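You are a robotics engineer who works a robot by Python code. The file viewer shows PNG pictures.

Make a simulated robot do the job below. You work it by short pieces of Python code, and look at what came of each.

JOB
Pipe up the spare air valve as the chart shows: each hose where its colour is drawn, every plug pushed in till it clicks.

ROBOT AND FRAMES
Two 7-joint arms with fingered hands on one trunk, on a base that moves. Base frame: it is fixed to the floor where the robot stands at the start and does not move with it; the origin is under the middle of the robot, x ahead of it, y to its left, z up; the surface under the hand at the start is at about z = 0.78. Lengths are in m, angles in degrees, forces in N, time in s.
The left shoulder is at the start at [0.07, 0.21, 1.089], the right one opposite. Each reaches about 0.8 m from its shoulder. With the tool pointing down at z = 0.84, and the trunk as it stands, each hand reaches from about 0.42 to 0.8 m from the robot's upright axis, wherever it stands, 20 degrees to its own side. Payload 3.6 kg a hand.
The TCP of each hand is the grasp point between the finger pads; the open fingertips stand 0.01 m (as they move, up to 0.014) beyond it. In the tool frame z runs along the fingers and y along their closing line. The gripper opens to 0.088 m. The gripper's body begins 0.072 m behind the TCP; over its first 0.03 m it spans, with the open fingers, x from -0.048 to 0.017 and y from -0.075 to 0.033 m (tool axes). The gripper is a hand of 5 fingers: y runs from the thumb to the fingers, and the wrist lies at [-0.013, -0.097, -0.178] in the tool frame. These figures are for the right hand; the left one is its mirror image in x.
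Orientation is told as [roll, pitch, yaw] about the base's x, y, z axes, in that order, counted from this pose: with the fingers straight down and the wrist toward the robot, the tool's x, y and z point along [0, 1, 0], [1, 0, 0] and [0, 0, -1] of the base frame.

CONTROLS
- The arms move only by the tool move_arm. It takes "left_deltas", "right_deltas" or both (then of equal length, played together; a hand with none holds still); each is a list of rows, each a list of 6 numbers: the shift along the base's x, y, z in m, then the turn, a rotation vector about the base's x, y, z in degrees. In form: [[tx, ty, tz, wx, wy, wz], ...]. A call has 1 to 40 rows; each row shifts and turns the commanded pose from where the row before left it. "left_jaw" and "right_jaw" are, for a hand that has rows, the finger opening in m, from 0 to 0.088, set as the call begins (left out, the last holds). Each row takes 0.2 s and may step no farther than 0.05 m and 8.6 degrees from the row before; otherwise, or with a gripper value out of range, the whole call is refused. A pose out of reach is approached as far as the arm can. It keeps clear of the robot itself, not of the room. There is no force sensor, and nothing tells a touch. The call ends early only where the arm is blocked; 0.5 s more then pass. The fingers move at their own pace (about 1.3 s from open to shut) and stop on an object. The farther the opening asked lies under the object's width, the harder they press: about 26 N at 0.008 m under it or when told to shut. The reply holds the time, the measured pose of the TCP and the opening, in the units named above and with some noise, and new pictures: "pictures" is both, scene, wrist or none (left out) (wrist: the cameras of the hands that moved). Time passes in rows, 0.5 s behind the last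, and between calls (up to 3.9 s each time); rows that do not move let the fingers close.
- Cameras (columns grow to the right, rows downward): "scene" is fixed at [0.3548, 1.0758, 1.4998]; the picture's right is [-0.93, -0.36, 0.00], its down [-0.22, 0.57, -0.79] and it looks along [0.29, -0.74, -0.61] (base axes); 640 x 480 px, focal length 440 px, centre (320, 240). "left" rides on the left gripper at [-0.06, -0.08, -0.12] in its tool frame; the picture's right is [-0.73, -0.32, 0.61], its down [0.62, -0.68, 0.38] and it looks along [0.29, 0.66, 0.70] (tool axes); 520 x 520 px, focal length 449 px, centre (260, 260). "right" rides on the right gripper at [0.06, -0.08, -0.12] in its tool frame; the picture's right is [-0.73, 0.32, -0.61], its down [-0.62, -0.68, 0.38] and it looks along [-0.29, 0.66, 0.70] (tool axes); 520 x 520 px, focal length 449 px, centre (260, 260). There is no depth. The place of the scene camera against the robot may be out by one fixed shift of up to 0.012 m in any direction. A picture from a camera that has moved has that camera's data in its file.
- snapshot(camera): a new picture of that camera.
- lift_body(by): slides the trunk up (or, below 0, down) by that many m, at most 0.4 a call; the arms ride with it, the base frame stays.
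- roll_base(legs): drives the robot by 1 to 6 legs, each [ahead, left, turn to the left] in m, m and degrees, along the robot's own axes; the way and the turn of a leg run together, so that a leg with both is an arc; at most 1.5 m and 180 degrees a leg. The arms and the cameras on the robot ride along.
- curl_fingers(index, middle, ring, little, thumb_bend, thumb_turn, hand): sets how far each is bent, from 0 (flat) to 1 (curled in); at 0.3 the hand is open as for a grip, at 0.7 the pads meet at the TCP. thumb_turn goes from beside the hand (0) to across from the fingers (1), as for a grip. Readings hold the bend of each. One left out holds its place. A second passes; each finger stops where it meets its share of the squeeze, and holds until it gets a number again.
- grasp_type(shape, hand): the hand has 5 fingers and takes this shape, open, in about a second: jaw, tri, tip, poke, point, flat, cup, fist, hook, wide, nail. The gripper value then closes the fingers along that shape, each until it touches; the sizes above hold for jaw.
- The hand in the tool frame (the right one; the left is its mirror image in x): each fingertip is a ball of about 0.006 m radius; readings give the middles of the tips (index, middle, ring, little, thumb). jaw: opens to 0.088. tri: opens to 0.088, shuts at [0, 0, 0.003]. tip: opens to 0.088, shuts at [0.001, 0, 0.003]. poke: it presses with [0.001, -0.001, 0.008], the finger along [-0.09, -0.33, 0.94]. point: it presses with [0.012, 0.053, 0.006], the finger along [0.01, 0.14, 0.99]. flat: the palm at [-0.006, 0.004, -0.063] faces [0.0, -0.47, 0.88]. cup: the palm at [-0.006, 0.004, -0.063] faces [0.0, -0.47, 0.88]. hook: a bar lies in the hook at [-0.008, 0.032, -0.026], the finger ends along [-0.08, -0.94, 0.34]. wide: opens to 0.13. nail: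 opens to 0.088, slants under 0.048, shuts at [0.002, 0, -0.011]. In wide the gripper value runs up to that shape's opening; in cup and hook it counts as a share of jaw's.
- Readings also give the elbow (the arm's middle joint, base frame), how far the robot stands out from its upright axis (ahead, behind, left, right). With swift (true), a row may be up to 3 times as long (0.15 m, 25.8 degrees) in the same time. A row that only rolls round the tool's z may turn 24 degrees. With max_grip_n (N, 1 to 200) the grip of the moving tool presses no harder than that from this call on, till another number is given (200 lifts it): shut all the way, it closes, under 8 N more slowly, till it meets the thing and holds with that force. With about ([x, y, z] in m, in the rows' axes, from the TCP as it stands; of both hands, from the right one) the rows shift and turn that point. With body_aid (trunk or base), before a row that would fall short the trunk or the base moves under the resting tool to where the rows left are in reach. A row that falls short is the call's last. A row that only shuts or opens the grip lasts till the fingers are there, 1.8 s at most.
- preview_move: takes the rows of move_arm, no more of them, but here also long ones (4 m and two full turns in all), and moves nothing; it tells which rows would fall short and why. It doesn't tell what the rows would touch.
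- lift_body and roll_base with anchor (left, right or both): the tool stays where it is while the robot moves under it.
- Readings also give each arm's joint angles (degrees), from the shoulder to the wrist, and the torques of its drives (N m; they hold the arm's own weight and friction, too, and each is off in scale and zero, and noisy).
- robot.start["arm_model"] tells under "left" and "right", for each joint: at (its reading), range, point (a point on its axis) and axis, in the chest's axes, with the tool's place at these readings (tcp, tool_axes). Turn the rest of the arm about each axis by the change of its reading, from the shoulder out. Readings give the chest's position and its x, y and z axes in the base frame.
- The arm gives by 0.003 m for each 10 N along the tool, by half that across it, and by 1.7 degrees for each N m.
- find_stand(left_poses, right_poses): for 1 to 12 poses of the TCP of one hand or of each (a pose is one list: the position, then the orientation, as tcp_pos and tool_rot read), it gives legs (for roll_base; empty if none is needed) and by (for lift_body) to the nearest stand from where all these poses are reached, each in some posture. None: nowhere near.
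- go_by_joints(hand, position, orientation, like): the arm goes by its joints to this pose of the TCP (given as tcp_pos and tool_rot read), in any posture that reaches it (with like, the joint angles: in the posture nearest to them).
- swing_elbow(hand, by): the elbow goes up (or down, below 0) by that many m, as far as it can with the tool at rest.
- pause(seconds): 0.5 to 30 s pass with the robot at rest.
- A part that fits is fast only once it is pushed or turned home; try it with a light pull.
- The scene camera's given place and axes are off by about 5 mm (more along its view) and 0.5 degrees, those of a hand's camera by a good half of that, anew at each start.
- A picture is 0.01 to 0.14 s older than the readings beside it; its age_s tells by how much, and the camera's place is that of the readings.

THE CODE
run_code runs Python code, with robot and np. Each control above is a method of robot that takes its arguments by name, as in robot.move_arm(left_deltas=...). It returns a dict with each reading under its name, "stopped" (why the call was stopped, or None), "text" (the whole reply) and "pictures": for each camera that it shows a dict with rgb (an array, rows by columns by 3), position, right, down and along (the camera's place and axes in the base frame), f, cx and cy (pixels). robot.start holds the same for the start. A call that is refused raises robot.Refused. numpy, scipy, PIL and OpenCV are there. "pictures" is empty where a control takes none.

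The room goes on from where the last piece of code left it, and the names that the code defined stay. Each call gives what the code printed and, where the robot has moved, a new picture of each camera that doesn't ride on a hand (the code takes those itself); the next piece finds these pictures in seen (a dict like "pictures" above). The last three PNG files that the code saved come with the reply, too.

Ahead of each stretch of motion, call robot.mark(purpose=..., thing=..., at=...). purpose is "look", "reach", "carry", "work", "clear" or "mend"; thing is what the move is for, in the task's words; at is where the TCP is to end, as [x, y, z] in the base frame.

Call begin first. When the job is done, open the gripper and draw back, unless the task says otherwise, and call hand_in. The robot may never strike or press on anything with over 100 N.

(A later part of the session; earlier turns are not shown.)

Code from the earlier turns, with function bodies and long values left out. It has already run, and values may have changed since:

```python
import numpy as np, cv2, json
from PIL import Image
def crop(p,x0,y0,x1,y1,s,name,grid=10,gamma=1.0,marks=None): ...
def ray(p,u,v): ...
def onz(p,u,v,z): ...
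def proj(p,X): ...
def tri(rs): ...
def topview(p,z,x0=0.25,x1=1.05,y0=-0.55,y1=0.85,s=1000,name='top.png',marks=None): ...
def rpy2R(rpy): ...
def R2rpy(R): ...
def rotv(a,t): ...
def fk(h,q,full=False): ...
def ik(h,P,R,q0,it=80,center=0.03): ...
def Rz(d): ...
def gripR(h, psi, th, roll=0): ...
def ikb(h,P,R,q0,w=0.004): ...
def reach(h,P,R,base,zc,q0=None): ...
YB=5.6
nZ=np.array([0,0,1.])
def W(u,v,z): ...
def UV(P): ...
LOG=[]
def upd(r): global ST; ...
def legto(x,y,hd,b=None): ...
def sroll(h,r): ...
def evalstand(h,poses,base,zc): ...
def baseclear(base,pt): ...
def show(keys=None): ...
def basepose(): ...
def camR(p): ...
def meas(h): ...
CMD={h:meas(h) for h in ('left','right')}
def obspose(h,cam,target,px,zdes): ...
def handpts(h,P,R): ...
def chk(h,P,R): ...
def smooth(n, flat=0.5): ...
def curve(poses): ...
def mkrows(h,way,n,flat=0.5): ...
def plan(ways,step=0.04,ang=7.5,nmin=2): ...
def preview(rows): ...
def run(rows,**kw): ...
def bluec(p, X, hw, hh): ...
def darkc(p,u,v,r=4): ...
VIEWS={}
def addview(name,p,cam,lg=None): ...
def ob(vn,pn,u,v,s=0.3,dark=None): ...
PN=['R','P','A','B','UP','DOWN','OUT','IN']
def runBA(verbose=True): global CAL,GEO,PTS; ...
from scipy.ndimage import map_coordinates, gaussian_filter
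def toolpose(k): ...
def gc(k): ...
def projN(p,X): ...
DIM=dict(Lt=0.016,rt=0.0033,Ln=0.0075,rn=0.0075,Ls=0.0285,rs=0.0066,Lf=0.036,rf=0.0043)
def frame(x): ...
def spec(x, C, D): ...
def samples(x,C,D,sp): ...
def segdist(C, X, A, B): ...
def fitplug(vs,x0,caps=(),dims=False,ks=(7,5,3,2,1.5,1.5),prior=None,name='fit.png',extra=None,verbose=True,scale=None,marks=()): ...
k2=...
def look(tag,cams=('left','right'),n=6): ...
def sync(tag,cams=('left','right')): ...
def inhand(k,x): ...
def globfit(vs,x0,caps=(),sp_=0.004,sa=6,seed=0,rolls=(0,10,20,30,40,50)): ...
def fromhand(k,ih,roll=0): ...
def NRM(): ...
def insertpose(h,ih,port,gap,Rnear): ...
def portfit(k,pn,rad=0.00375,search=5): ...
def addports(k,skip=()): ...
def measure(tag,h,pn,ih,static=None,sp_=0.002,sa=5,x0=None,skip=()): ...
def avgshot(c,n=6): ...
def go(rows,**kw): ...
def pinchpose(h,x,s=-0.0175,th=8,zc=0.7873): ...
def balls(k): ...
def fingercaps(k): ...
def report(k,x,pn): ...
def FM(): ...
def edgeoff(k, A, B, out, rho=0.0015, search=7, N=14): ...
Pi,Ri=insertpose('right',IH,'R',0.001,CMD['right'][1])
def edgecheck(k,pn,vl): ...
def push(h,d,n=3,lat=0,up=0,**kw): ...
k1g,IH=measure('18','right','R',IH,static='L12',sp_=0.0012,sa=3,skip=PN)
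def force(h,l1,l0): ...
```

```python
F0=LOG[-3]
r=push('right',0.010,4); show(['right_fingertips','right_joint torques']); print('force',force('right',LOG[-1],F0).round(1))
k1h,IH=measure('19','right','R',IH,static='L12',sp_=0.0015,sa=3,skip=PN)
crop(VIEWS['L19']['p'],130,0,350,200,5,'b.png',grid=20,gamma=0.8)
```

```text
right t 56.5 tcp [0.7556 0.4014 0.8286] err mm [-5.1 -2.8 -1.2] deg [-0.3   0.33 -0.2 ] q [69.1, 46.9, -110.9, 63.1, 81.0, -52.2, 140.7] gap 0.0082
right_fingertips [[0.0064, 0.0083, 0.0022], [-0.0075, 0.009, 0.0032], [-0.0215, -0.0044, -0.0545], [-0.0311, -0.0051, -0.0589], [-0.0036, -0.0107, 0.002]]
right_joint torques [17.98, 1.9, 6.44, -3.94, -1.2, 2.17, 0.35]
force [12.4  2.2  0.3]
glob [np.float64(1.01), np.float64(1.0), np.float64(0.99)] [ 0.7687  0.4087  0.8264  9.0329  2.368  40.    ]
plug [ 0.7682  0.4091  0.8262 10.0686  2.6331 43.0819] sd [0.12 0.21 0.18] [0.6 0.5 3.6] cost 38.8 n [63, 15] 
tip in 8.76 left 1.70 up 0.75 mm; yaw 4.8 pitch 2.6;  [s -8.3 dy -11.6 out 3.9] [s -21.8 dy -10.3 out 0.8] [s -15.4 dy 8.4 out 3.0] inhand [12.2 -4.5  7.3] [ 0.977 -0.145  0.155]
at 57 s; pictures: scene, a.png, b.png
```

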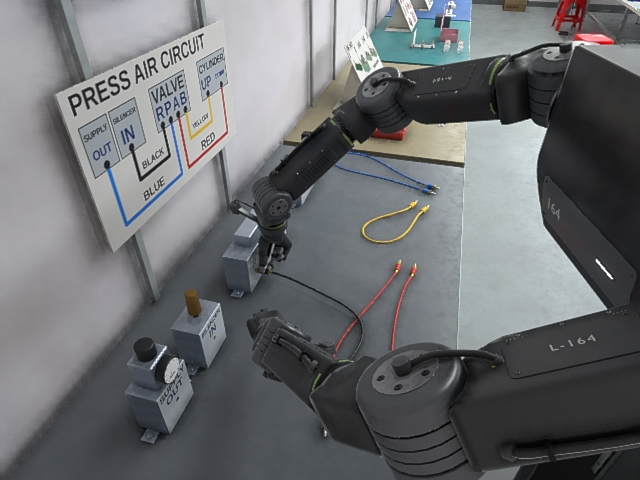

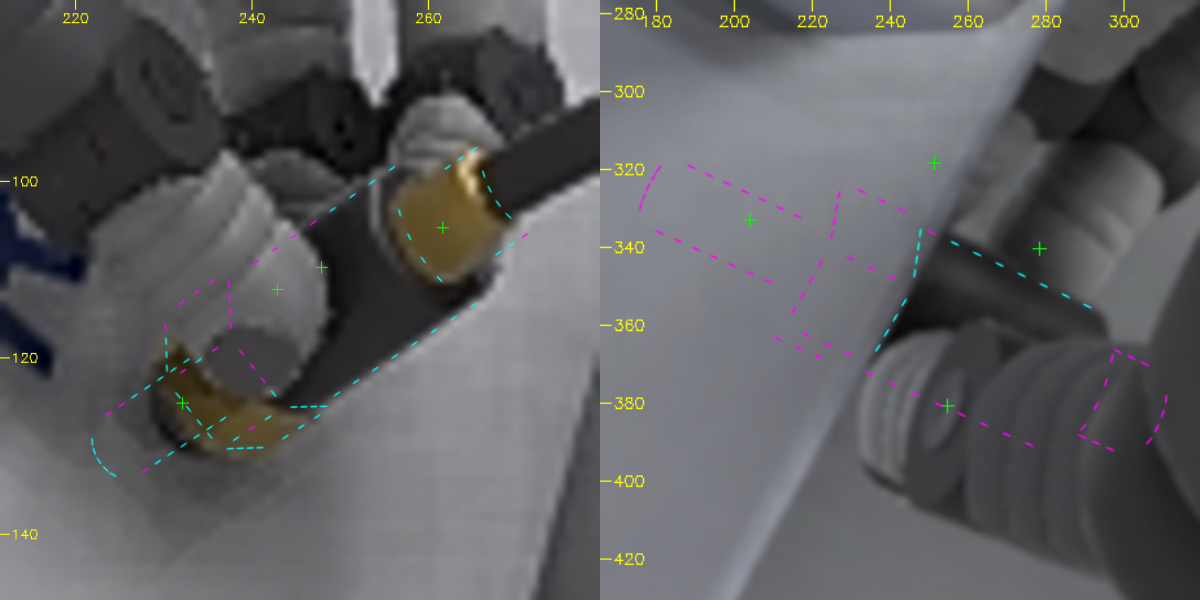

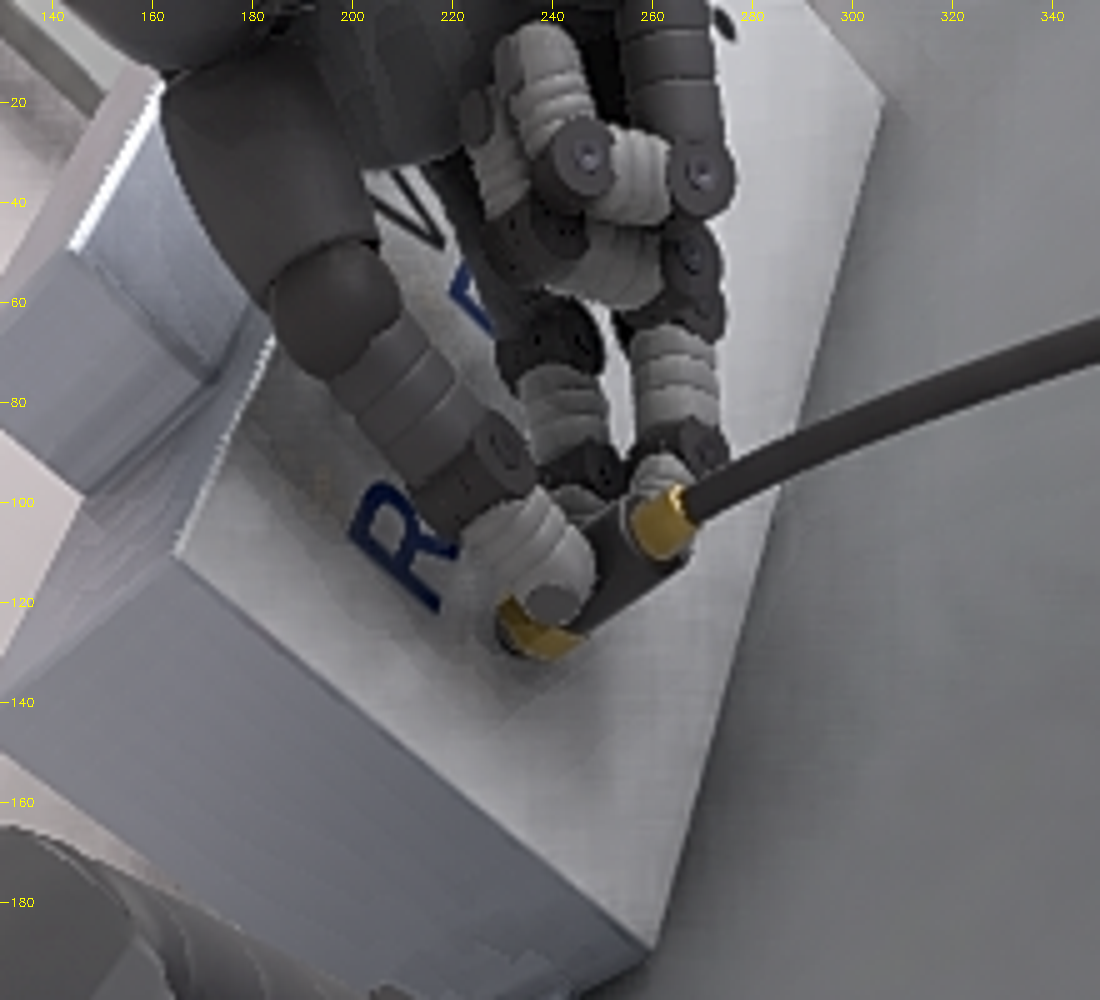

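```python
crop(VIEWS['R19']['p'],0,0,520,520,2,'a.png',grid=40,gamma=0.7)
crop(avgshot('scene'),230,220,310,300,11,'b.png',grid=10,gamma=0.7)
P,R=toolpose('R19'); print(FM().T@(P-PTS['R']), R.T@NRM())
# trace the hand outline nearest the face in the right picture: rays in tool frame
c=gc('R19')
for uv in [(382,215),(390,185),(410,167),(302,380),(330,300)]:
    o,d=ray(c,*uv); o=R.T@(o-P); d=R.T@d
    print(uv,[(o+d*t).round(3) for t in (0.08,0.10,0.12,0.14)])
```

```text
[-0.0186 -0.0055  0.0029] [ 0.9866 -0.0503  0.1551]
(382, 215) [array([ 0.03 , -0.017, -0.079]), array([ 0.021, -0.002, -0.069]), array([ 0.013,  0.014, -0.06 ]), array([ 0.005,  0.03 , -0.05 ])]
(390, 185) [array([ 0.032, -0.014, -0.082]), array([ 0.025,  0.002, -0.073]), array([ 0.017,  0.019, -0.065]), array([ 0.01 ,  0.035, -0.056])]
(410, 167) [array([ 0.032, -0.012, -0.086]), array([ 0.025,  0.005, -0.078]), array([ 0.017,  0.021, -0.07 ]), array([ 0.01 ,  0.038, -0.063])]
(302, 380) [array([ 0.022, -0.041, -0.059]), array([ 0.012, -0.031, -0.045]), array([ 0.002, -0.021, -0.031]), array([-0.008, -0.012, -0.017])]
(330, 300) [array([ 0.026, -0.029, -0.066]), array([ 0.017, -0.016, -0.054]), array([ 0.008, -0.003, -0.041]), array([-0.001,  0.009, -0.029])]
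at 57 s; pictures: a.png, b.png
```

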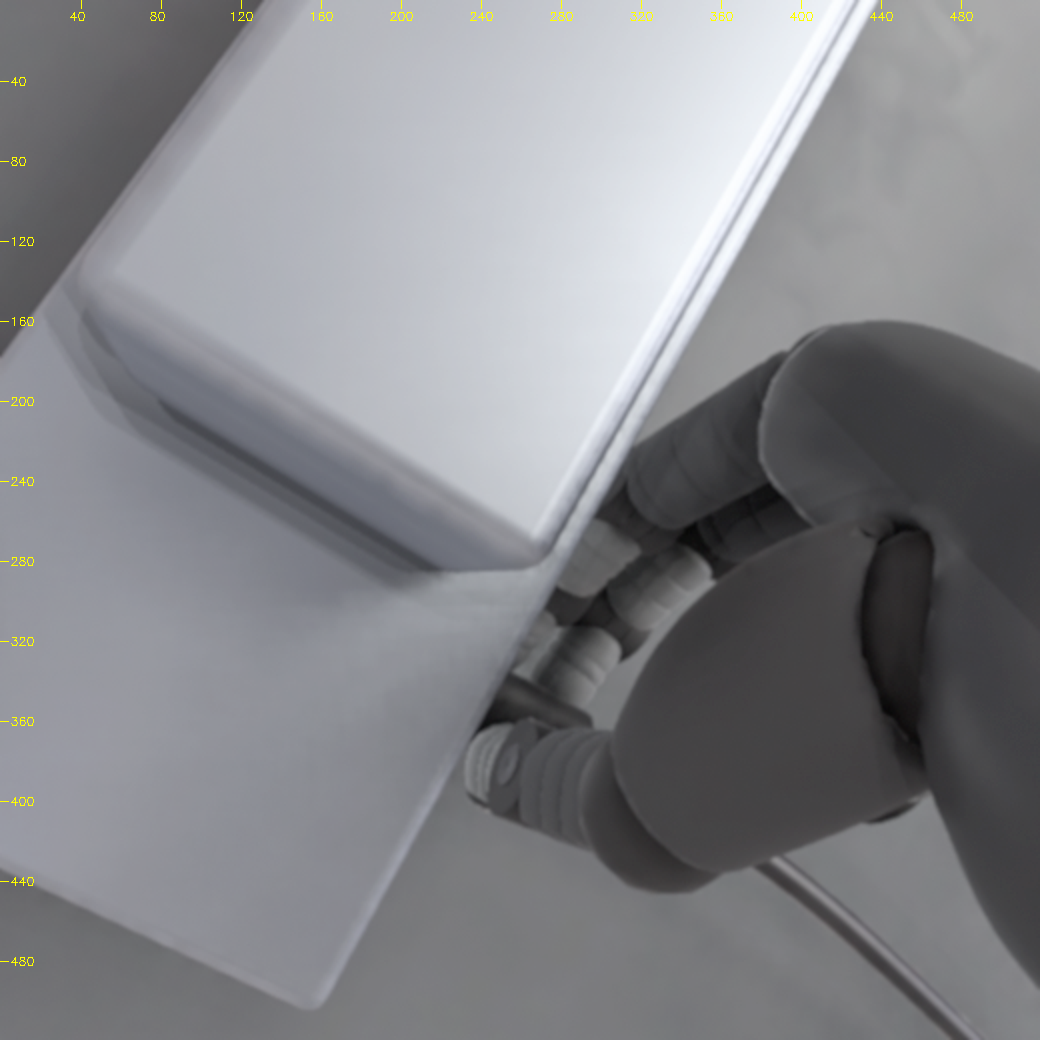

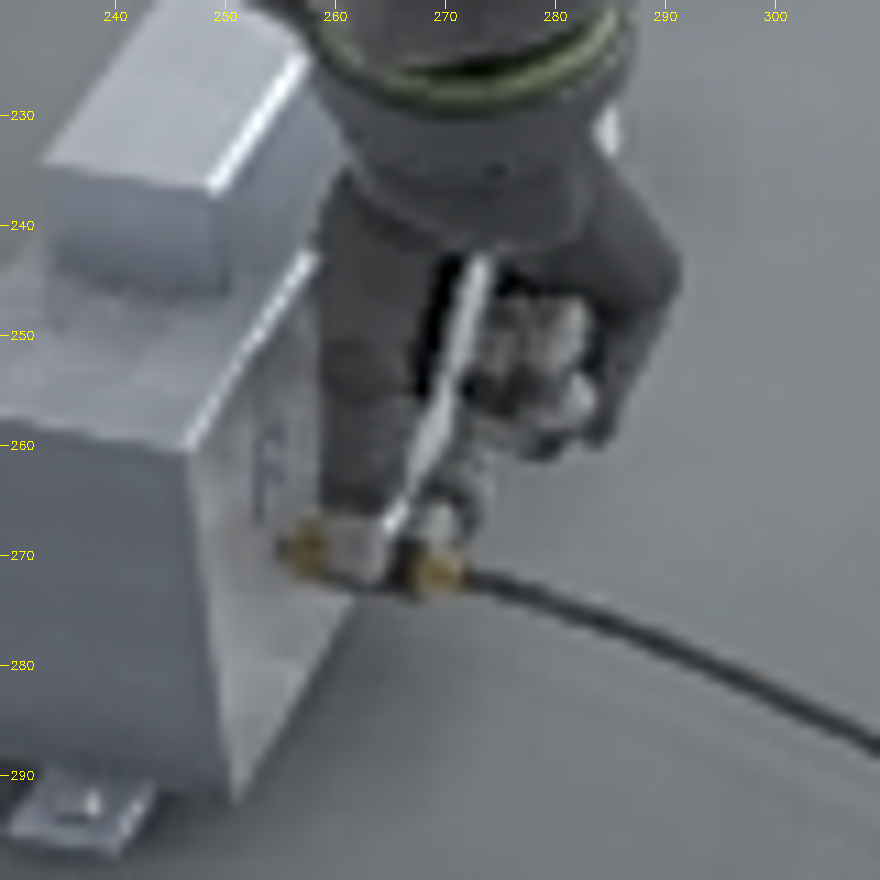

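```python
r=push('right',0.006,3,lat=0.0025,up=0.0005); show(['right_fingertips','right_joint torques']); print('force',force('right',LOG[-1],F0).round(1))
def seat(tag,h,pn,static=None,d0=0.012,name='a.png',views=None):
    # depth of a plug that is in its port, from the watching camera
    o='left' if h=='right' else 'right'; kh,ko=h[0].upper()+tag,o[0].upper()+tag
    if kh not in VIEWS:
        look(tag)
        if static: VIEWS[ko]['P'],VIEWS[ko]['R']=toolpose(static)
    n=NRM(); caps=fingercaps(kh); best=[]
    def ex(y):
        a=frame(y)[0]; m=y[:3]+a*((PTS[pn]-y[:3])@n/(a@n))-PTS[pn]; return (FM().T@m)[1:]/0.0003
    c=gc(ko); tiles=[]
    x0=np.r_[PTS[pn]+n*(d0-DIM['Lt']),GEO[1],0,0]
    g=globfit([ko],x0,caps=caps,sp_=0.0015,sa=2,rolls=(0,20,40))
    # slide the start along the sight line onto the port's axis
    v=g[:3]-c['position']; v/=np.linalg.norm(v); A=np.stack([v,-n],1); t=np.linalg.lstsq(A,PTS[pn]-g[:3],rcond=None)[0]; g[:3]+=v*t[0]
    x=fitplug([ko],g,caps=caps,name=name,ks=(2.5,2,1.5),extra=ex,prior=[.02,.02,.02,1,1,60],marks=[PTS[pn]])
    return x,report(kh,x,pn)
xs,_=seat('19','right','R',d0=0.009,name='b.png')
xs,_=seat('20','right','R',static='L12',d0=0.012)
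crop(VIEWS['L20']['p'],130,0,350,200,5,'c.png',grid=20,gamma=0.8)
```

```text
right t 57.6 tcp [0.7606 0.4039 0.8297] err mm [-5.8 -3.4 -0.6] deg [-0.3   0.42 -0.05] q [68.9, 45.8, -110.3, 61.0, 81.9, -52.7, 139.3] gap 0.009
right_fingertips [[0.0073, 0.0086, 0.0031], [-0.0075, 0.009, 0.0032], [-0.0215, -0.0044, -0.0545], [-0.0311, -0.0051, -0.0589], [-0.0034, -0.011, 0.0022]]
right_joint torques [19.86, 1.61, 7.46, -3.14, -1.24, 3.17, 0.45]
force [16.3  4.8 -0.5]
glob [np.float64(0.85), np.float64(0.84), np.float64(0.83)] [0.7685 0.4097 0.8261 8.6927 0.8051 0.    ]
plug [0.7702 0.4086 0.8256 8.8817 1.1804 0.6111] sd [0.38 0.3  0.23] [0.6 0.4 2.5] cost 19.1 n [62] 
tip in 10.68 left 0.75 up -0.19 mm; yaw 3.6 pitch 1.2;  [s -9.8 dy -10.9 out 4.0] [s -23.3 dy -10.1 out 0.7] [s -17.5 dy 9.0 out 2.9] inhand [14.1 -3.7  7.8] [ 0.979 -0.114  0.167]
glob [np.float64(0.84), np.float64(0.82), np.float64(0.82)] [0.7728 0.4105 0.8263 5.7169 0.3283 0.    ]
plug [ 0.7752  0.4094  0.8257  8.5553  1.6241 -0.7403] sd [0.38 0.29 0.23] [0.6 0.5 3. ] cost 18.6 n [57] 
tip in 15.73 left 0.97 up -0.05 mm; yaw 3.2 pitch 1.6;  [s -8.9 dy -10.3 out 3.5] [s -23.5 dy -9.0 out 1.1] [s -17.3 dy 10.3 out 3.1] inhand [14.3 -2.7  7.9] [ 0.981 -0.115  0.155]
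at 58 s; pictures: scene, b.png, a.png, c.png
```

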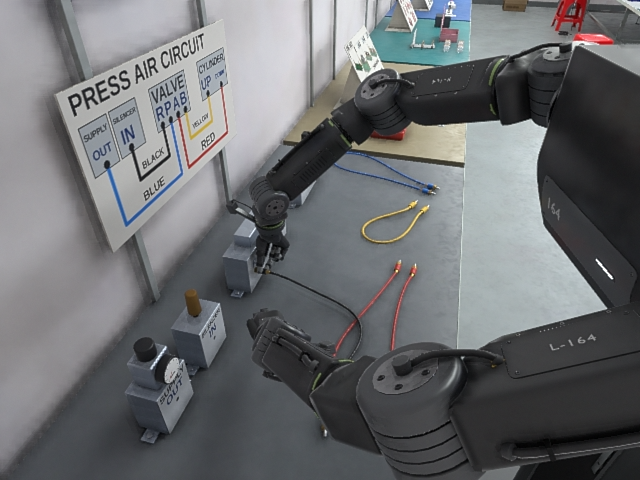

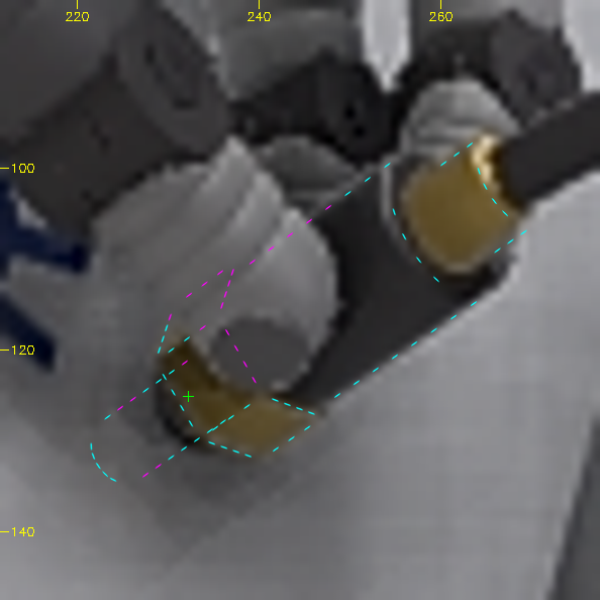

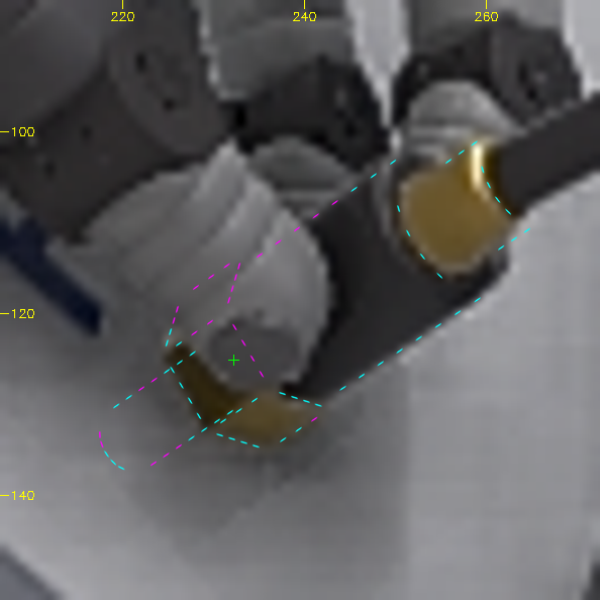

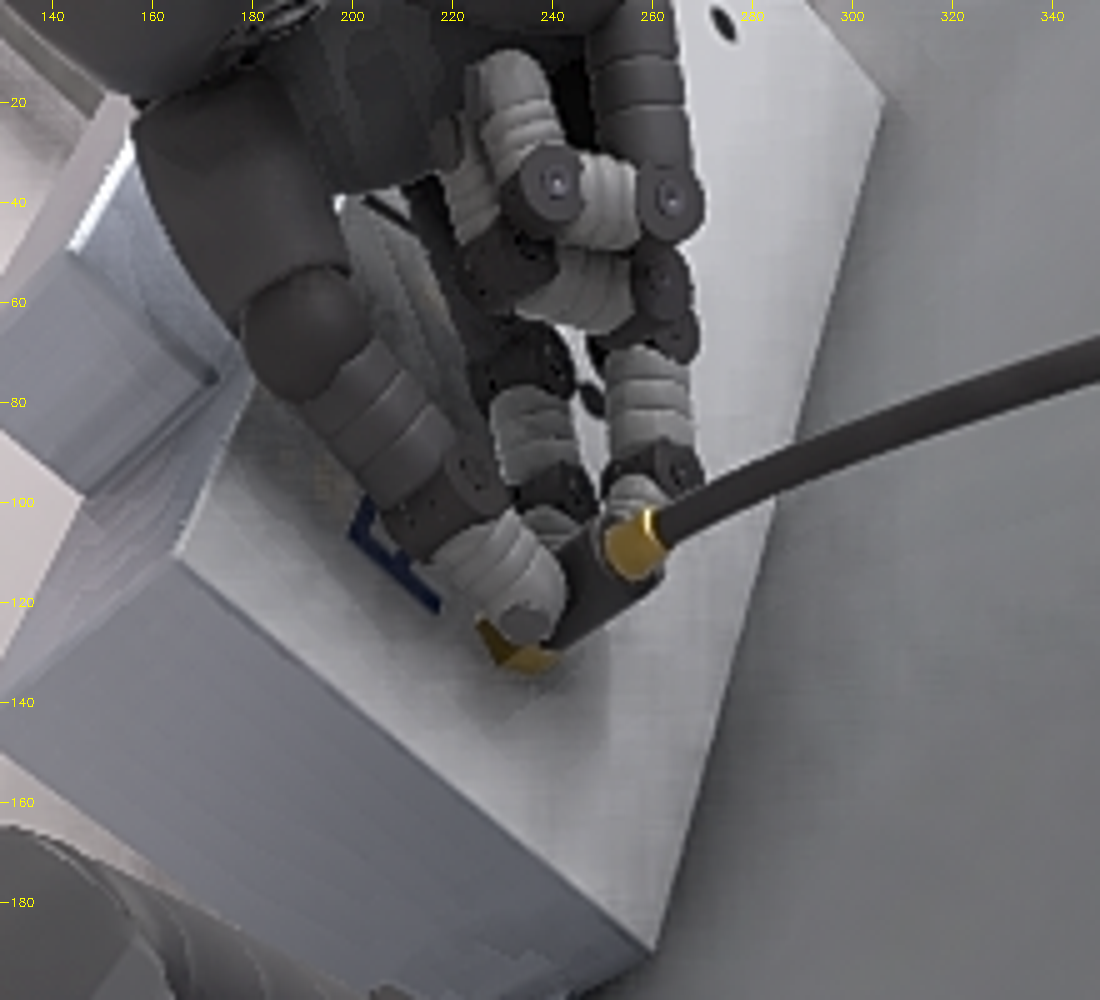

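```python
r=push('right',0.0025,2,lat=0.0012); show(['right_fingertips','right_joint torques']); print('force',force('right',LOG[-1],F0).round(1))
xs,_=seat('21','right','R',static='L12',d0=0.014,name=None)
def strip(keys,pn,name,hw=26,s=10):
    t=[]
    for k in keys:
        u=projN(gc(k),PTS[pn]-0.012*NRM())[0].round().astype(int); t.append(crop(VIEWS[k]['p'],u[0]-hw,u[1]-hw,u[0]+hw,u[1]+hw,s,None,grid=10,gamma=0.6))
    Image.fromarray(np.hstack(t)).save(name)
strip(['L19','L20','L21'],'R','a.png')
```

```text
right t 58.2 tcp [0.7615 0.4056 0.8294] err mm [-7.3 -3.1 -0.9] deg [-0.4   0.42 -0.05] q [68.8, 45.4, -110.1, 60.2, 82.1, -52.7, 138.9] gap 0.0092
right_fingertips [[0.0053, 0.0091, 0.0032], [-0.0075, 0.009, 0.0032], [-0.0215, -0.0044, -0.0545], [-0.0311, -0.0051, -0.0589], [-0.0034, -0.011, 0.0022]]
right_joint torques [19.17, -0.7, 8.39, -3.38, -0.97, 3.55, 0.37]
force [17.3  7.  -2.1]
glob [np.float64(0.83), np.float64(0.83), np.float64(0.83)] [ 0.7742  0.4103  0.8252  5.4728  0.7874 20.    ]
plug [ 0.7757  0.4094  0.8248  7.5642  1.4728 11.1884] sd [0.43 0.28 0.19] [0.8 0.5 6.1] cost 18.1 n [55] 
tip in 16.30 left 0.68 up -0.97 mm; yaw 2.3 pitch 1.5;  [s -9.3 dy -9.6 out 3.4] [s -21.9 dy -8.3 out 1.5] [s -16.0 dy 11.1 out 3.3] inhand [13.  -1.5  7.9] [ 0.984 -0.097  0.15 ]
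at 58 s; pictures: scene, a.png
```

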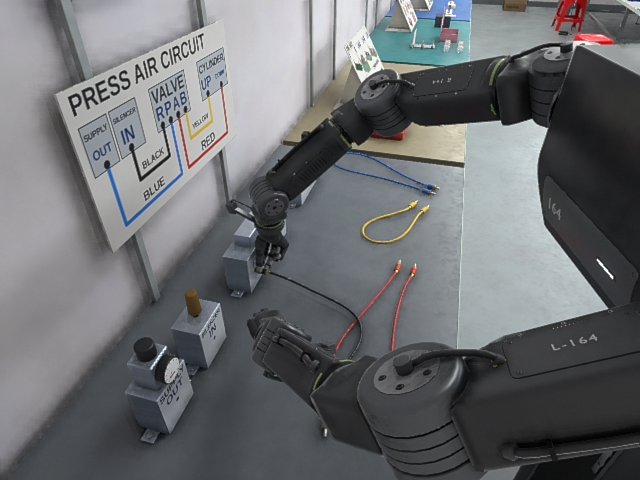

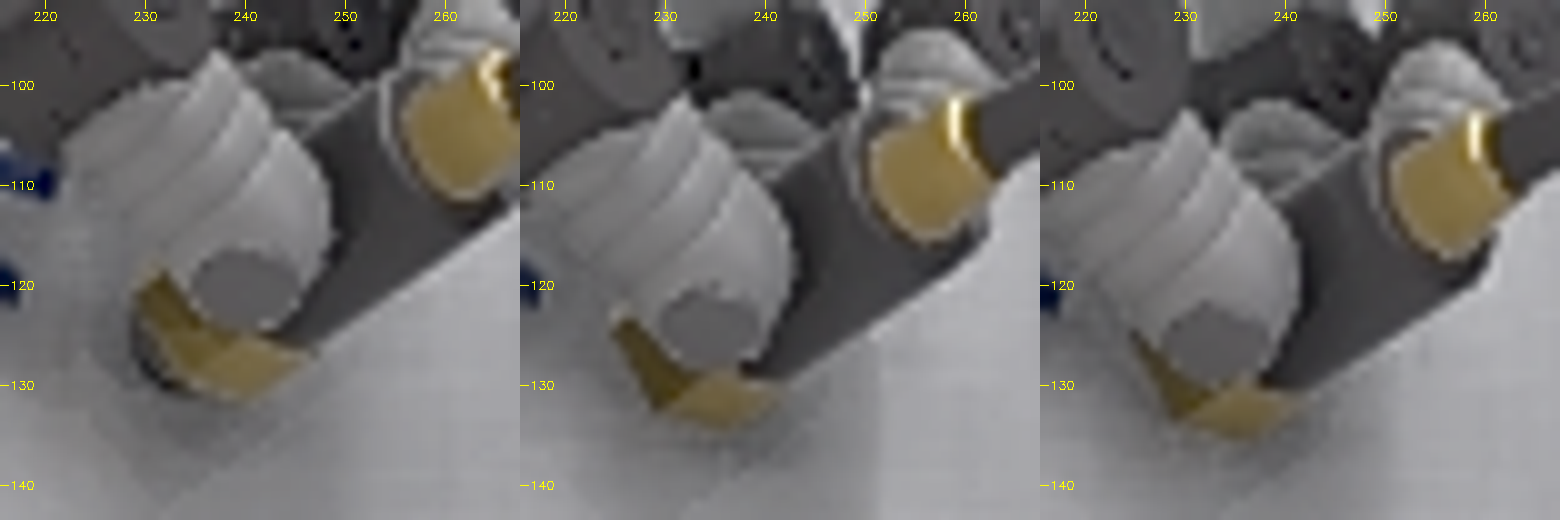

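```python
r=push('right',-0.0145,4,lat=-0.0045); show(['right_fingertips','right_joint torques']); print('force',force('right',LOG[-1],F0).round(1))
xs,_=seat('22','right','R',static='L12',d0=0.014,name=None)
strip(['L20','L21','L22'],'R','a.png')
```

```text
right t 59.3 tcp [0.7565 0.4042 0.8288] err mm [ 1.7  1.3 -1.5] deg [-0.08 -0.18  0.1 ] q [70.9, 47.5, -113.7, 65.1, 81.0, -50.9, 142.4] gap 0.009
right_fingertips [[0.0051, 0.0083, 0.0022], [-0.0086, 0.0074, 0.0021], [-0.0215, -0.0044, -0.0545], [-0.0311, -0.0051, -0.0589], [0.0018, -0.0108, 0.002]]
right_joint torques [10.45, 3.29, 2.32, -0.17, 0.31, -0.42, 0.04]
force [-4.9  0.7  1.5]
glob [np.float64(0.87), np.float64(0.84), np.float64(0.83)] [0.773  0.4086 0.8265 5.6126 3.0783 0.    ]
plug [0.7731 0.4089 0.8264 6.4028 2.5843 3.6426] sd [0.43 0.34 0.21] [0.6 0.4 2.8] cost 9.5 n [57] 
tip in 13.65 left 0.14 up 0.92 mm; yaw 1.1 pitch 2.6;  [s -12.6 dy -9.7 out 2.8] [s -26.1 dy -7.7 out 1.1] [s -14.3 dy 9.5 out 2.8] inhand [16.4 -2.4  6.7] [ 0.988 -0.081  0.132]
at 59 s; pictures: scene, a.png
```

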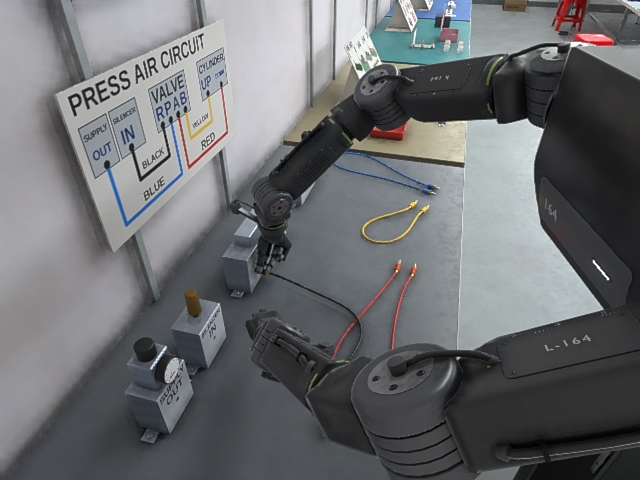

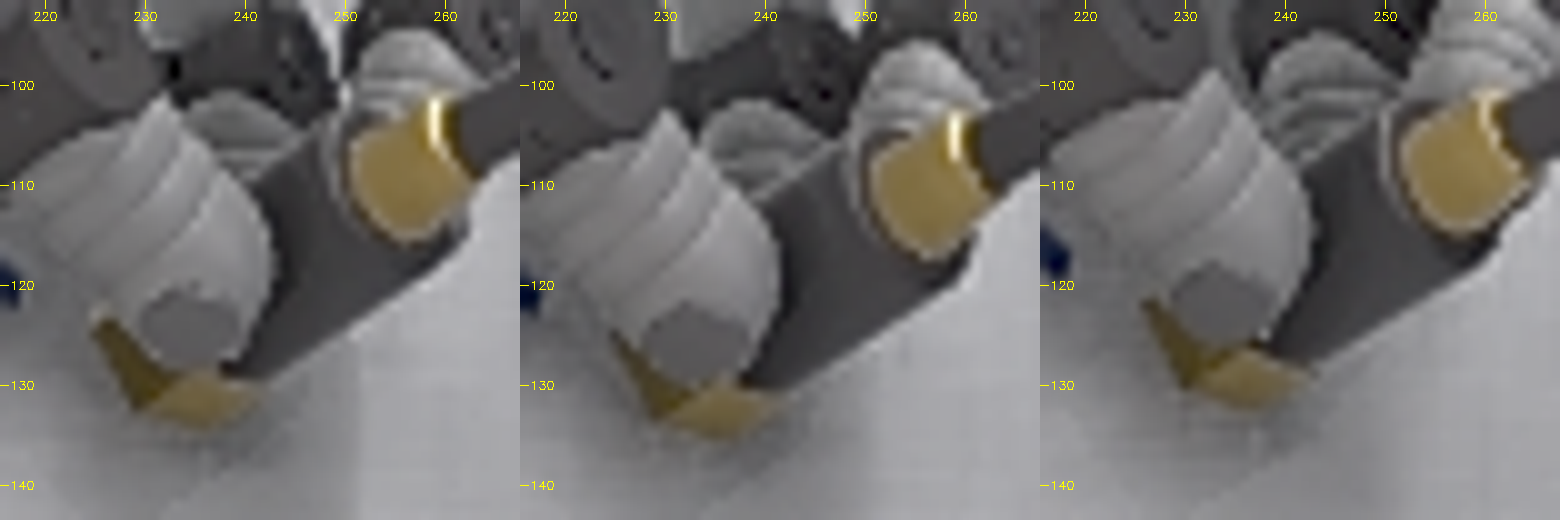

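```python
P,R=CMD['right']; T=P-R[:,2]*0.035-0.035*NRM()
robot.mark(purpose='clear',thing='black hose plug in valve port R',at=list(map(float,T)))
rows=plan({'right':[(P-R[:,2]*0.016-0.008*NRM(),R),(T,R)]},step=0.018)
rows['right']=[[0]*6,[0]*6]+rows['right']
r=run(rows,right_jaw=0.03); show(['right_fingertips'])
look('23'); VIEWS['L23']['P'],VIEWS['L23']['R']=toolpose('L12')
addports('R23',skip=('R',));addports('L23',skip=('R',)); runBA(False)
g=globfit(['L23','R23'],np.r_[PTS['R'],GEO[1],0,0],caps=fingercaps('R23'),sp_=0.001,sa=3,rolls=(0,20,40))
xs=fitplug(['L23','R23'],g,caps=fingercaps('R23'),name='a.png',ks=(2.5,2,1.5),marks=[PTS['R']]); report('R23',xs,'R')
crop(VIEWS['L23']['p'],130,0,350,200,5,'c.png',grid=20,gamma=0.8)
```

```text
right t 62.4 tcp [0.7165 0.3826 0.8589] err mm [ 0.5  0.4 -1.5] deg [-0.09 -0.01 -0.  ] q [75.1, 58.3, -114.8, 83.1, 73.5, -54.1, 150.7] gap 0.0317
right_fingertips [[0.0084, 0.0218, 0.0035], [-0.0085, 0.0215, 0.0026], [-0.0207, -0.0065, -0.0464], [-0.0303, -0.0081, -0.053], [0.0015, -0.0218, 0.002]]
R23 P [160.11 177.5 ] off [-1.94 -1.01] res 0.059 con 0.43
L23 P [248.56  78.22] off [-0.06  0.13] res 0.069 con 0.87
glob [np.float64(2.0), np.float64(1.93), np.float64(1.92)] [0.7736 0.4088 0.8259 3.5606 1.3339 0.    ]
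plug [0.7735 0.409  0.8258 3.6901 0.6593 1.9626] sd [0.04 0.1  0.11] [0.3 0.4 1.9] cost 33.6 n [70, 62] 
tip in 13.96 left -0.39 up -0.02 mm; yaw -1.6 pitch 0.7;  [s -50.6 dy -25.5 out 37.8] [s -67.4 dy -24.7 out 36.4] [s -56.4 dy 18.3 out 38.5] inhand [52.6 -5.1 48.2] [ 0.99  -0.027  0.136]
at 62 s; pictures: scene, a.png, c.png
```

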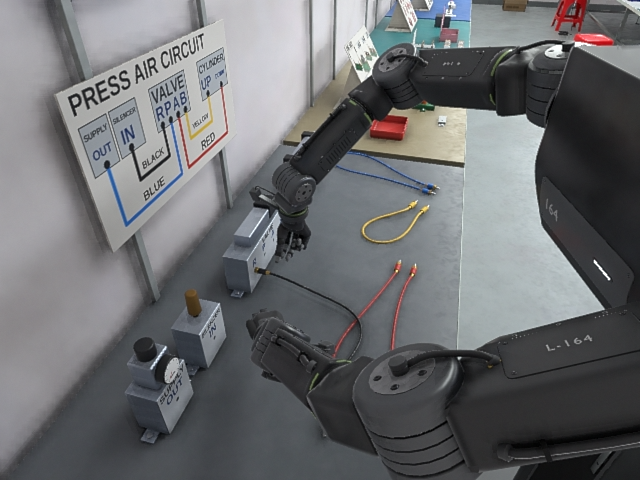

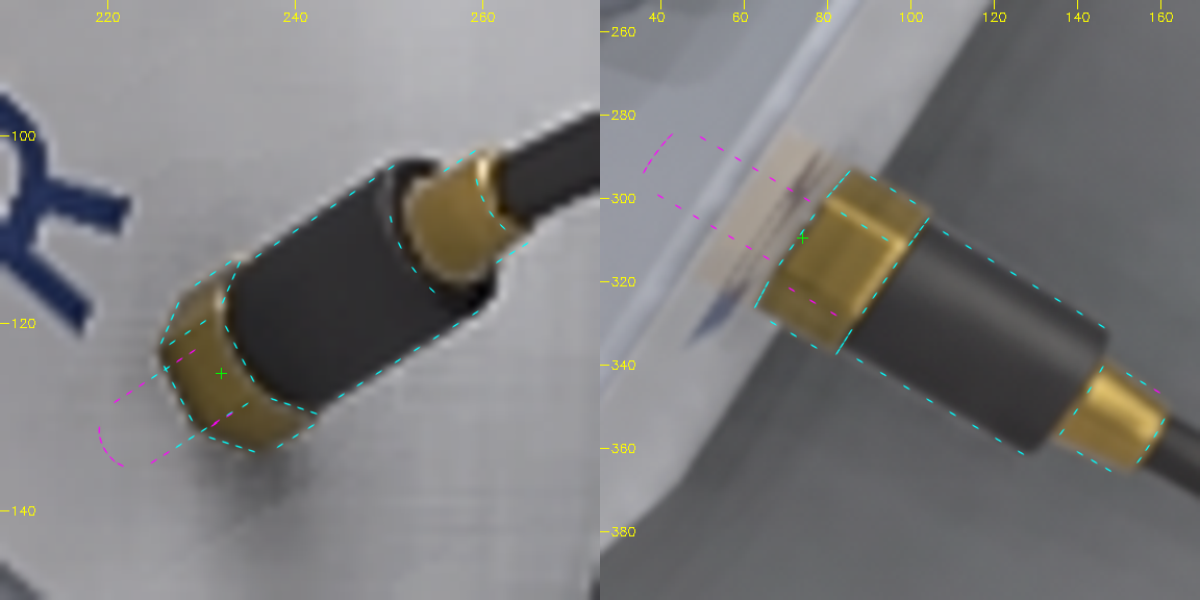

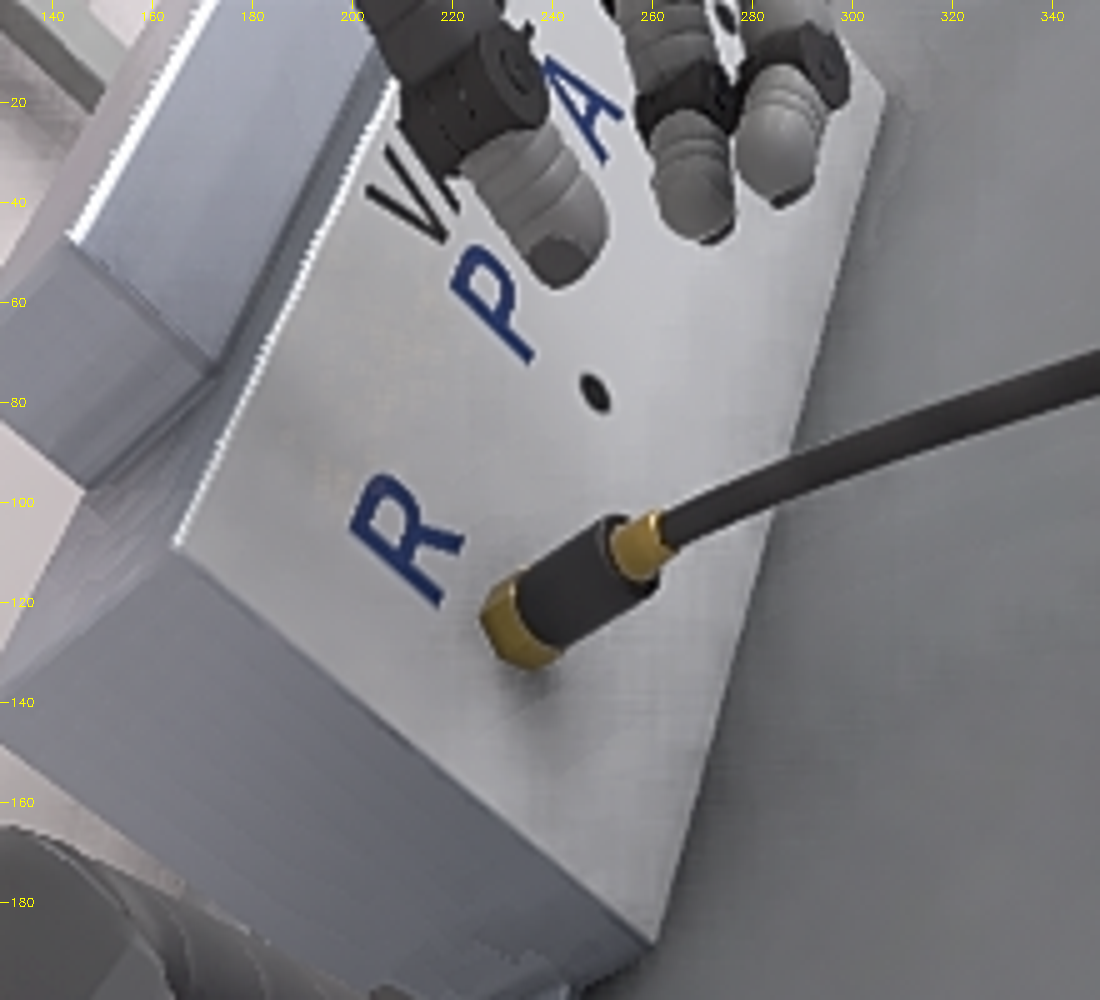

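```python
print('silencer top',FM().T@(tri([ray(gc('S0'),190,293),ray(gc('R1'),313,190),ray(gc('R3'),210,349)])[0]-PTS['IN']))
print('cam in scene',projN(gc('S0'),gc('R3')['position']))
sync('23')
Pg,Rg=pinchpose('right',k2)
robot.mark(purpose='reach',thing='second black hose plug',at=list(map(float,Pg)))
PL,RL=obspose('left',W(0.575,0.81,0.945),PTS['IN'],(230,125),[0,0,-1]); print(handpts('left',PL,RL),chk('left',PL,RL))
rows=plan({'right':[(W(0.65,0.47,0.875),gripR('right',YB+52,8,12)),(Pg+[0,0,0.045],Rg)],'left':[(PL,RL)]},step=0.035)
r=go(rows); show(['right_fingertips','left_elbow'])
look('24'); addports('L24',skip=('R',)); addports('R24',skip=('R',)); runBA(False)
crop(VIEWS['L24']['p'],0,0,520,520,1,'b.png',grid=40,gamma=0.8)
g=globfit(['R24'],k2,caps=fingercaps('R24'),sp_=0.003,sa=5,rolls=(0,20,40))
print(projN(gc('L24'),k2[:3]))
crop(VIEWS['R24']['p'],0,0,520,520,2,'c.png',grid=40,gamma=0.8)
```

```text
silencer top [ 0.0309 -0.0016  0.1096]
cam in scene [[276.3239 172.0981]]
{'tcp': [0.684, 0.755, 0.848], 'thumb': [0.659, 0.797, 0.836], 'index': [0.705, 0.711, 0.856], 'little': [0.737, 0.737, 0.875], 'knuck': [0.686, 0.729, 0.904], 'wrist': [0.62, 0.872, 1.001], 'cam': [0.575, 0.81, 0.945]} (array([  62.,   23., -100.,   53.,  -36.,   32.,   90.]), np.float64(0.0), 46, array([0.38, 0.92, 1.16]))
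right t 67.6 tcp [0.4972 0.6825 0.8373] err mm [-0.4  0.5  2. ] deg [-0.13  0.48 -0.02] q [73.4, 15.9, -130.9, 105.1, 17.6, -69.4, 136.6] gap 0.0317
left t 67.6 tcp [0.6051 0.8191 0.8474] err mm [-2.   0.8 -0.1] deg [ 0.09 -0.08  0.05] q [57.8, 24.0, -90.7, 54.6, 130.6, -34.2, -83.7] gap 0.0875
right_fingertips [[0.0084, 0.0218, 0.0035], [-0.0085, 0.0215, 0.0026], [-0.0207, -0.0065, -0.0464], [-0.0303, -0.0081, -0.053], [0.0015, -0.0218, 0.002]]
left_elbow [0.274, 0.952, 1.149]
L24 IN [232.81 124.15] off [ 1.13 -0.29] res 0.06 con 0.88
R24 OUT [359.11  58.05] off [ 0.25 -0.3 ] res 0.068 con 0.8
glob [np.float64(1.11), np.float64(1.1), np.float64(1.04)] [  0.4913   0.6982   0.7867 106.1084   2.8519   0.    ]
[[708.0258  80.7005]]
at 68 s; pictures: scene, b.png, c.png
```

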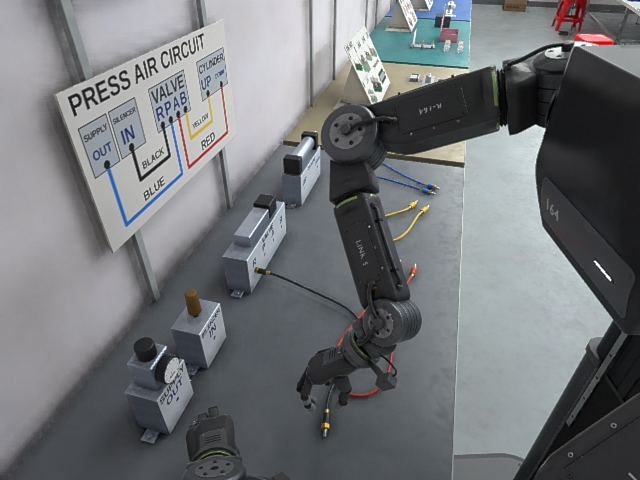

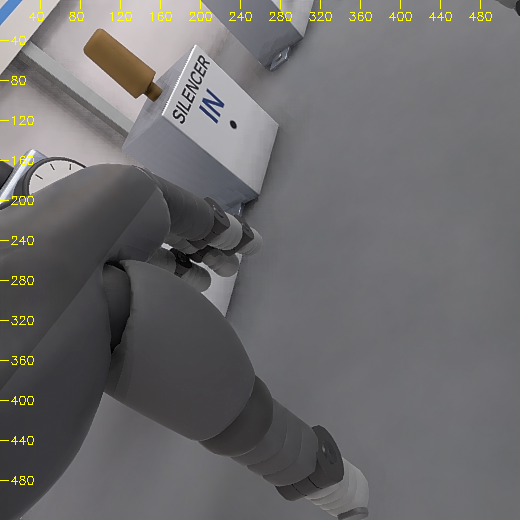

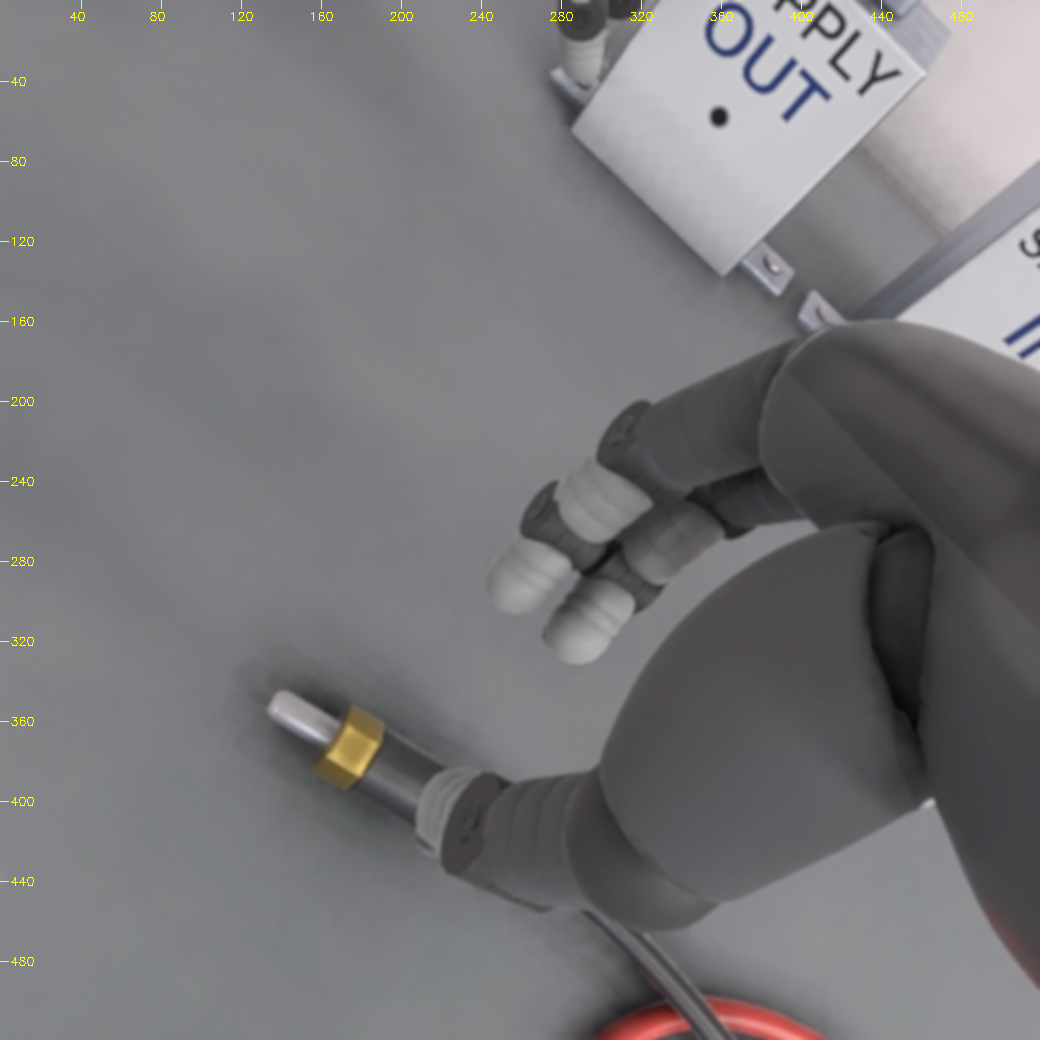

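```python
import inspect
def globfit(vs,x0,caps=(),sp_=0.004,sa=6,seed=0,rolls=(0,20,40),sig=None,brass=True):
    rng=np.random.default_rng(seed); cams=[gc(k) for k in vs]; x0=np.array(x0,float)
    sig0=np.array([sp_]*3+[sa]*2) if sig is None else np.array(sig,float)
    def grads(c,sig):
        im=np.sqrt(c['rgb'].astype(float)+10)
        gx=gaussian_filter(im,(sig,sig,0),order=(0,1,0)); gy=gaussian_filter(im,(sig,sig,0),order=(1,0,0))
        return np.stack([(gx*gx).sum(2),(gx*gy).sum(2),(gy*gy).sum(2)],-1)*(1+sig)**2/4
    G={s:[grads(c,s) for c in cams] for s in (1.6,0.8)}
    BR=[]
    for c in cams:
        a=c['rgb'].astype(float); BR.append(gaussian_filter((((a[...,0]-a[...,2])/(a[...,0]+20)>0.25)&(a[...,1]>0.6*a[...,0])).astype(float),1.0))
    best=[]
    for ro in rolls:
        mu=x0[:5].copy(); cov=np.diag(sig0**2)
        for it in range(14):
            if it%5==0:
                xm=np.r_[mu,ro]; F=np.stack(frame(xm),1); loc=[]
                for c in cams:
                    sp=spec(xm,c['position'],DIM); X,T=samples(xm,c['position'],DIM,sp); ok=np.ones(len(X),bool)
                    for A,B,r_ in caps: ok&=segdist(c['position'],X,A,B)>r_
                    U=projN(c,X); t=projN(c,X+T*1e-4)-U; t/=np.linalg.norm(t,axis=1)[:,None]
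                    v=F.T@(c['position']-mu[:3]); ph=np.arctan2(v[2],v[1])
                    nut=np.array([[-DIM['Ln']*s,0.0068*np.cos(ph+d),0.0068*np.sin(ph+d)] for s in(.25,.75) for d in(-1,-.5,0,.5,1)])
                    tipp=np.array([[DIM['Lt']*s,0,0] for s in(.5,.65,.8,.95)])
                    loc.append(((X[ok]-mu[:3])@F,np.stack([-t[ok,1],t[ok,0]],1),nut,tipp))
            Z=rng.multivariate_normal(mu,cov,1500 if it<2 else 400)
            ps,el=np.radians(Z[:,3]),np.radians(Z[:,4])
            a=np.stack([np.cos(el)*np.cos(ps),np.cos(el)*np.sin(ps),np.sin(el)],1); b=np.stack([-np.sin(ps),np.cos(ps),0*ps],1); FF=np.stack([a,b,np.cross(a,b)],1)
            S=0
            for c,(Lc,N,nut,tipp),g,br in zip(cams,loc,G[1.6 if it<6 else 0.8],BR):
                if len(Lc):
                    U=projN(c,(Z[:,None,:3]+Lc@FF).reshape(-1,3)); J=[map_coordinates(g[...,k],[U[:,1],U[:,0]],order=1).reshape(len(Z),-1) for k in range(3)]
                    e=np.sqrt(np.maximum(J[0]*N[:,0]**2+2*J[1]*N[:,0]*N[:,1]+J[2]*N[:,1]**2,0))
                    S=S+np.tanh(e/0.9).sum(1)/len(Lc)
                for pts_,w_ in((nut,0.35),(tipp,-0.2)):
                    U=projN(c,(Z[:,None,:3]+pts_@FF).reshape(-1,3)); S=S+w_*map_coordinates(br,[U[:,1],U[:,0]],order=1).reshape(len(Z),-1).mean(1)
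            S=S-0.004*(((Z-x0[:5])/sig0)**2).sum(1)
            el_=Z[np.argsort(-S)[:40]]; mu=el_.mean(0); cov=1.3*np.cov(el_.T)+np.diag(np.minimum(np.array([1e-4]*3+[0.2]*2),sig0/3)**2)
        best.append((S.max(),np.r_[Z[S.argmax()],ro]))
    best.sort(key=lambda b:-b[0]); print('glob',[round(float(b[0]),2) for b in best])
    return best[0][1]
ZP=0.789
def lying(vs,x0,caps=(),sp_=0.004,sa=6,name='a.png',marks=()):
    x0=np.array(x0,float); x0[2]=ZP; x0[4]=1
    g=globfit(vs,x0,caps=caps,sig=[sp_,sp_,0.0002,sa,0.3]); g[2]=ZP; g[4]=1
    return fitplug(vs,g,caps=caps,name=name,ks=(3,2,1.5),prior=[.02,.02,.0002,20,0.4,60],marks=marks)
k2=lying(['R24'],k2,caps=fingercaps('R24'),sp_=0.002,name='b.png')
def descend(h,x,tag0,tag,jaw=0.027,zc=0.787,s=-0.0175,th=8,step=0.012):
    sync(tag0,(h,)); Pg,Rg=pinchpose(h,x,s=s,zc=zc,th=th)
    r=go(plan({h:[(Pg,Rg)]},step=step),**{h+'_jaw':jaw}); look(tag,(h,)); k=h[0].upper()+tag
    x2=lying([k],x,caps=fingercaps(k),sp_=0.001,sa=2,marks=balls(k)); report(k,x2,'R'); print('ball z',[round(b[2],4) for b in balls(k)])
    return x2
k2=descend('right',k2,'24','25')
```

```text
glob [1.1, 1.09, 1.03]
plug [  0.4902   0.6982   0.7889 105.245    0.9312  -7.7882] sd [0.14 0.06 0.26] [0.3 0.4 2.1] cost 17.6 n [61] 
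right t 69.2 tcp [0.4951 0.6797 0.7917] err mm [-0.8 -1.4  1.7] deg [ 0.01 -0.41  0.15] q [62.1, 17.4, -125.4, 96.4, 9.8, -67.9, 131.8] gap 0.0272
glob [1.05, 1.04, 1.0]
plug [  0.4887   0.6966   0.7891 105.653   -1.1027  21.6774] sd [0.25 0.06 0.38] [0.6 1.  3.4] cost 30.2 n [69] 
tip in -259.35 left 326.48 up -37.09 mm; yaw 100.3 pitch -1.1;  [s -11.4 dy -19.8 out -1.1] [s -24.7 dy -20.2 out -2.7] [s -17.7 dy 18.6 out -0.5] inhand [17.9 -1.6  4.1] [ 0.988 -0.005  0.157]
ball z [np.float64(0.7885), np.float64(0.7871), np.float64(0.7888)]
at 69 s; pictures: scene, b.png, a.png
```

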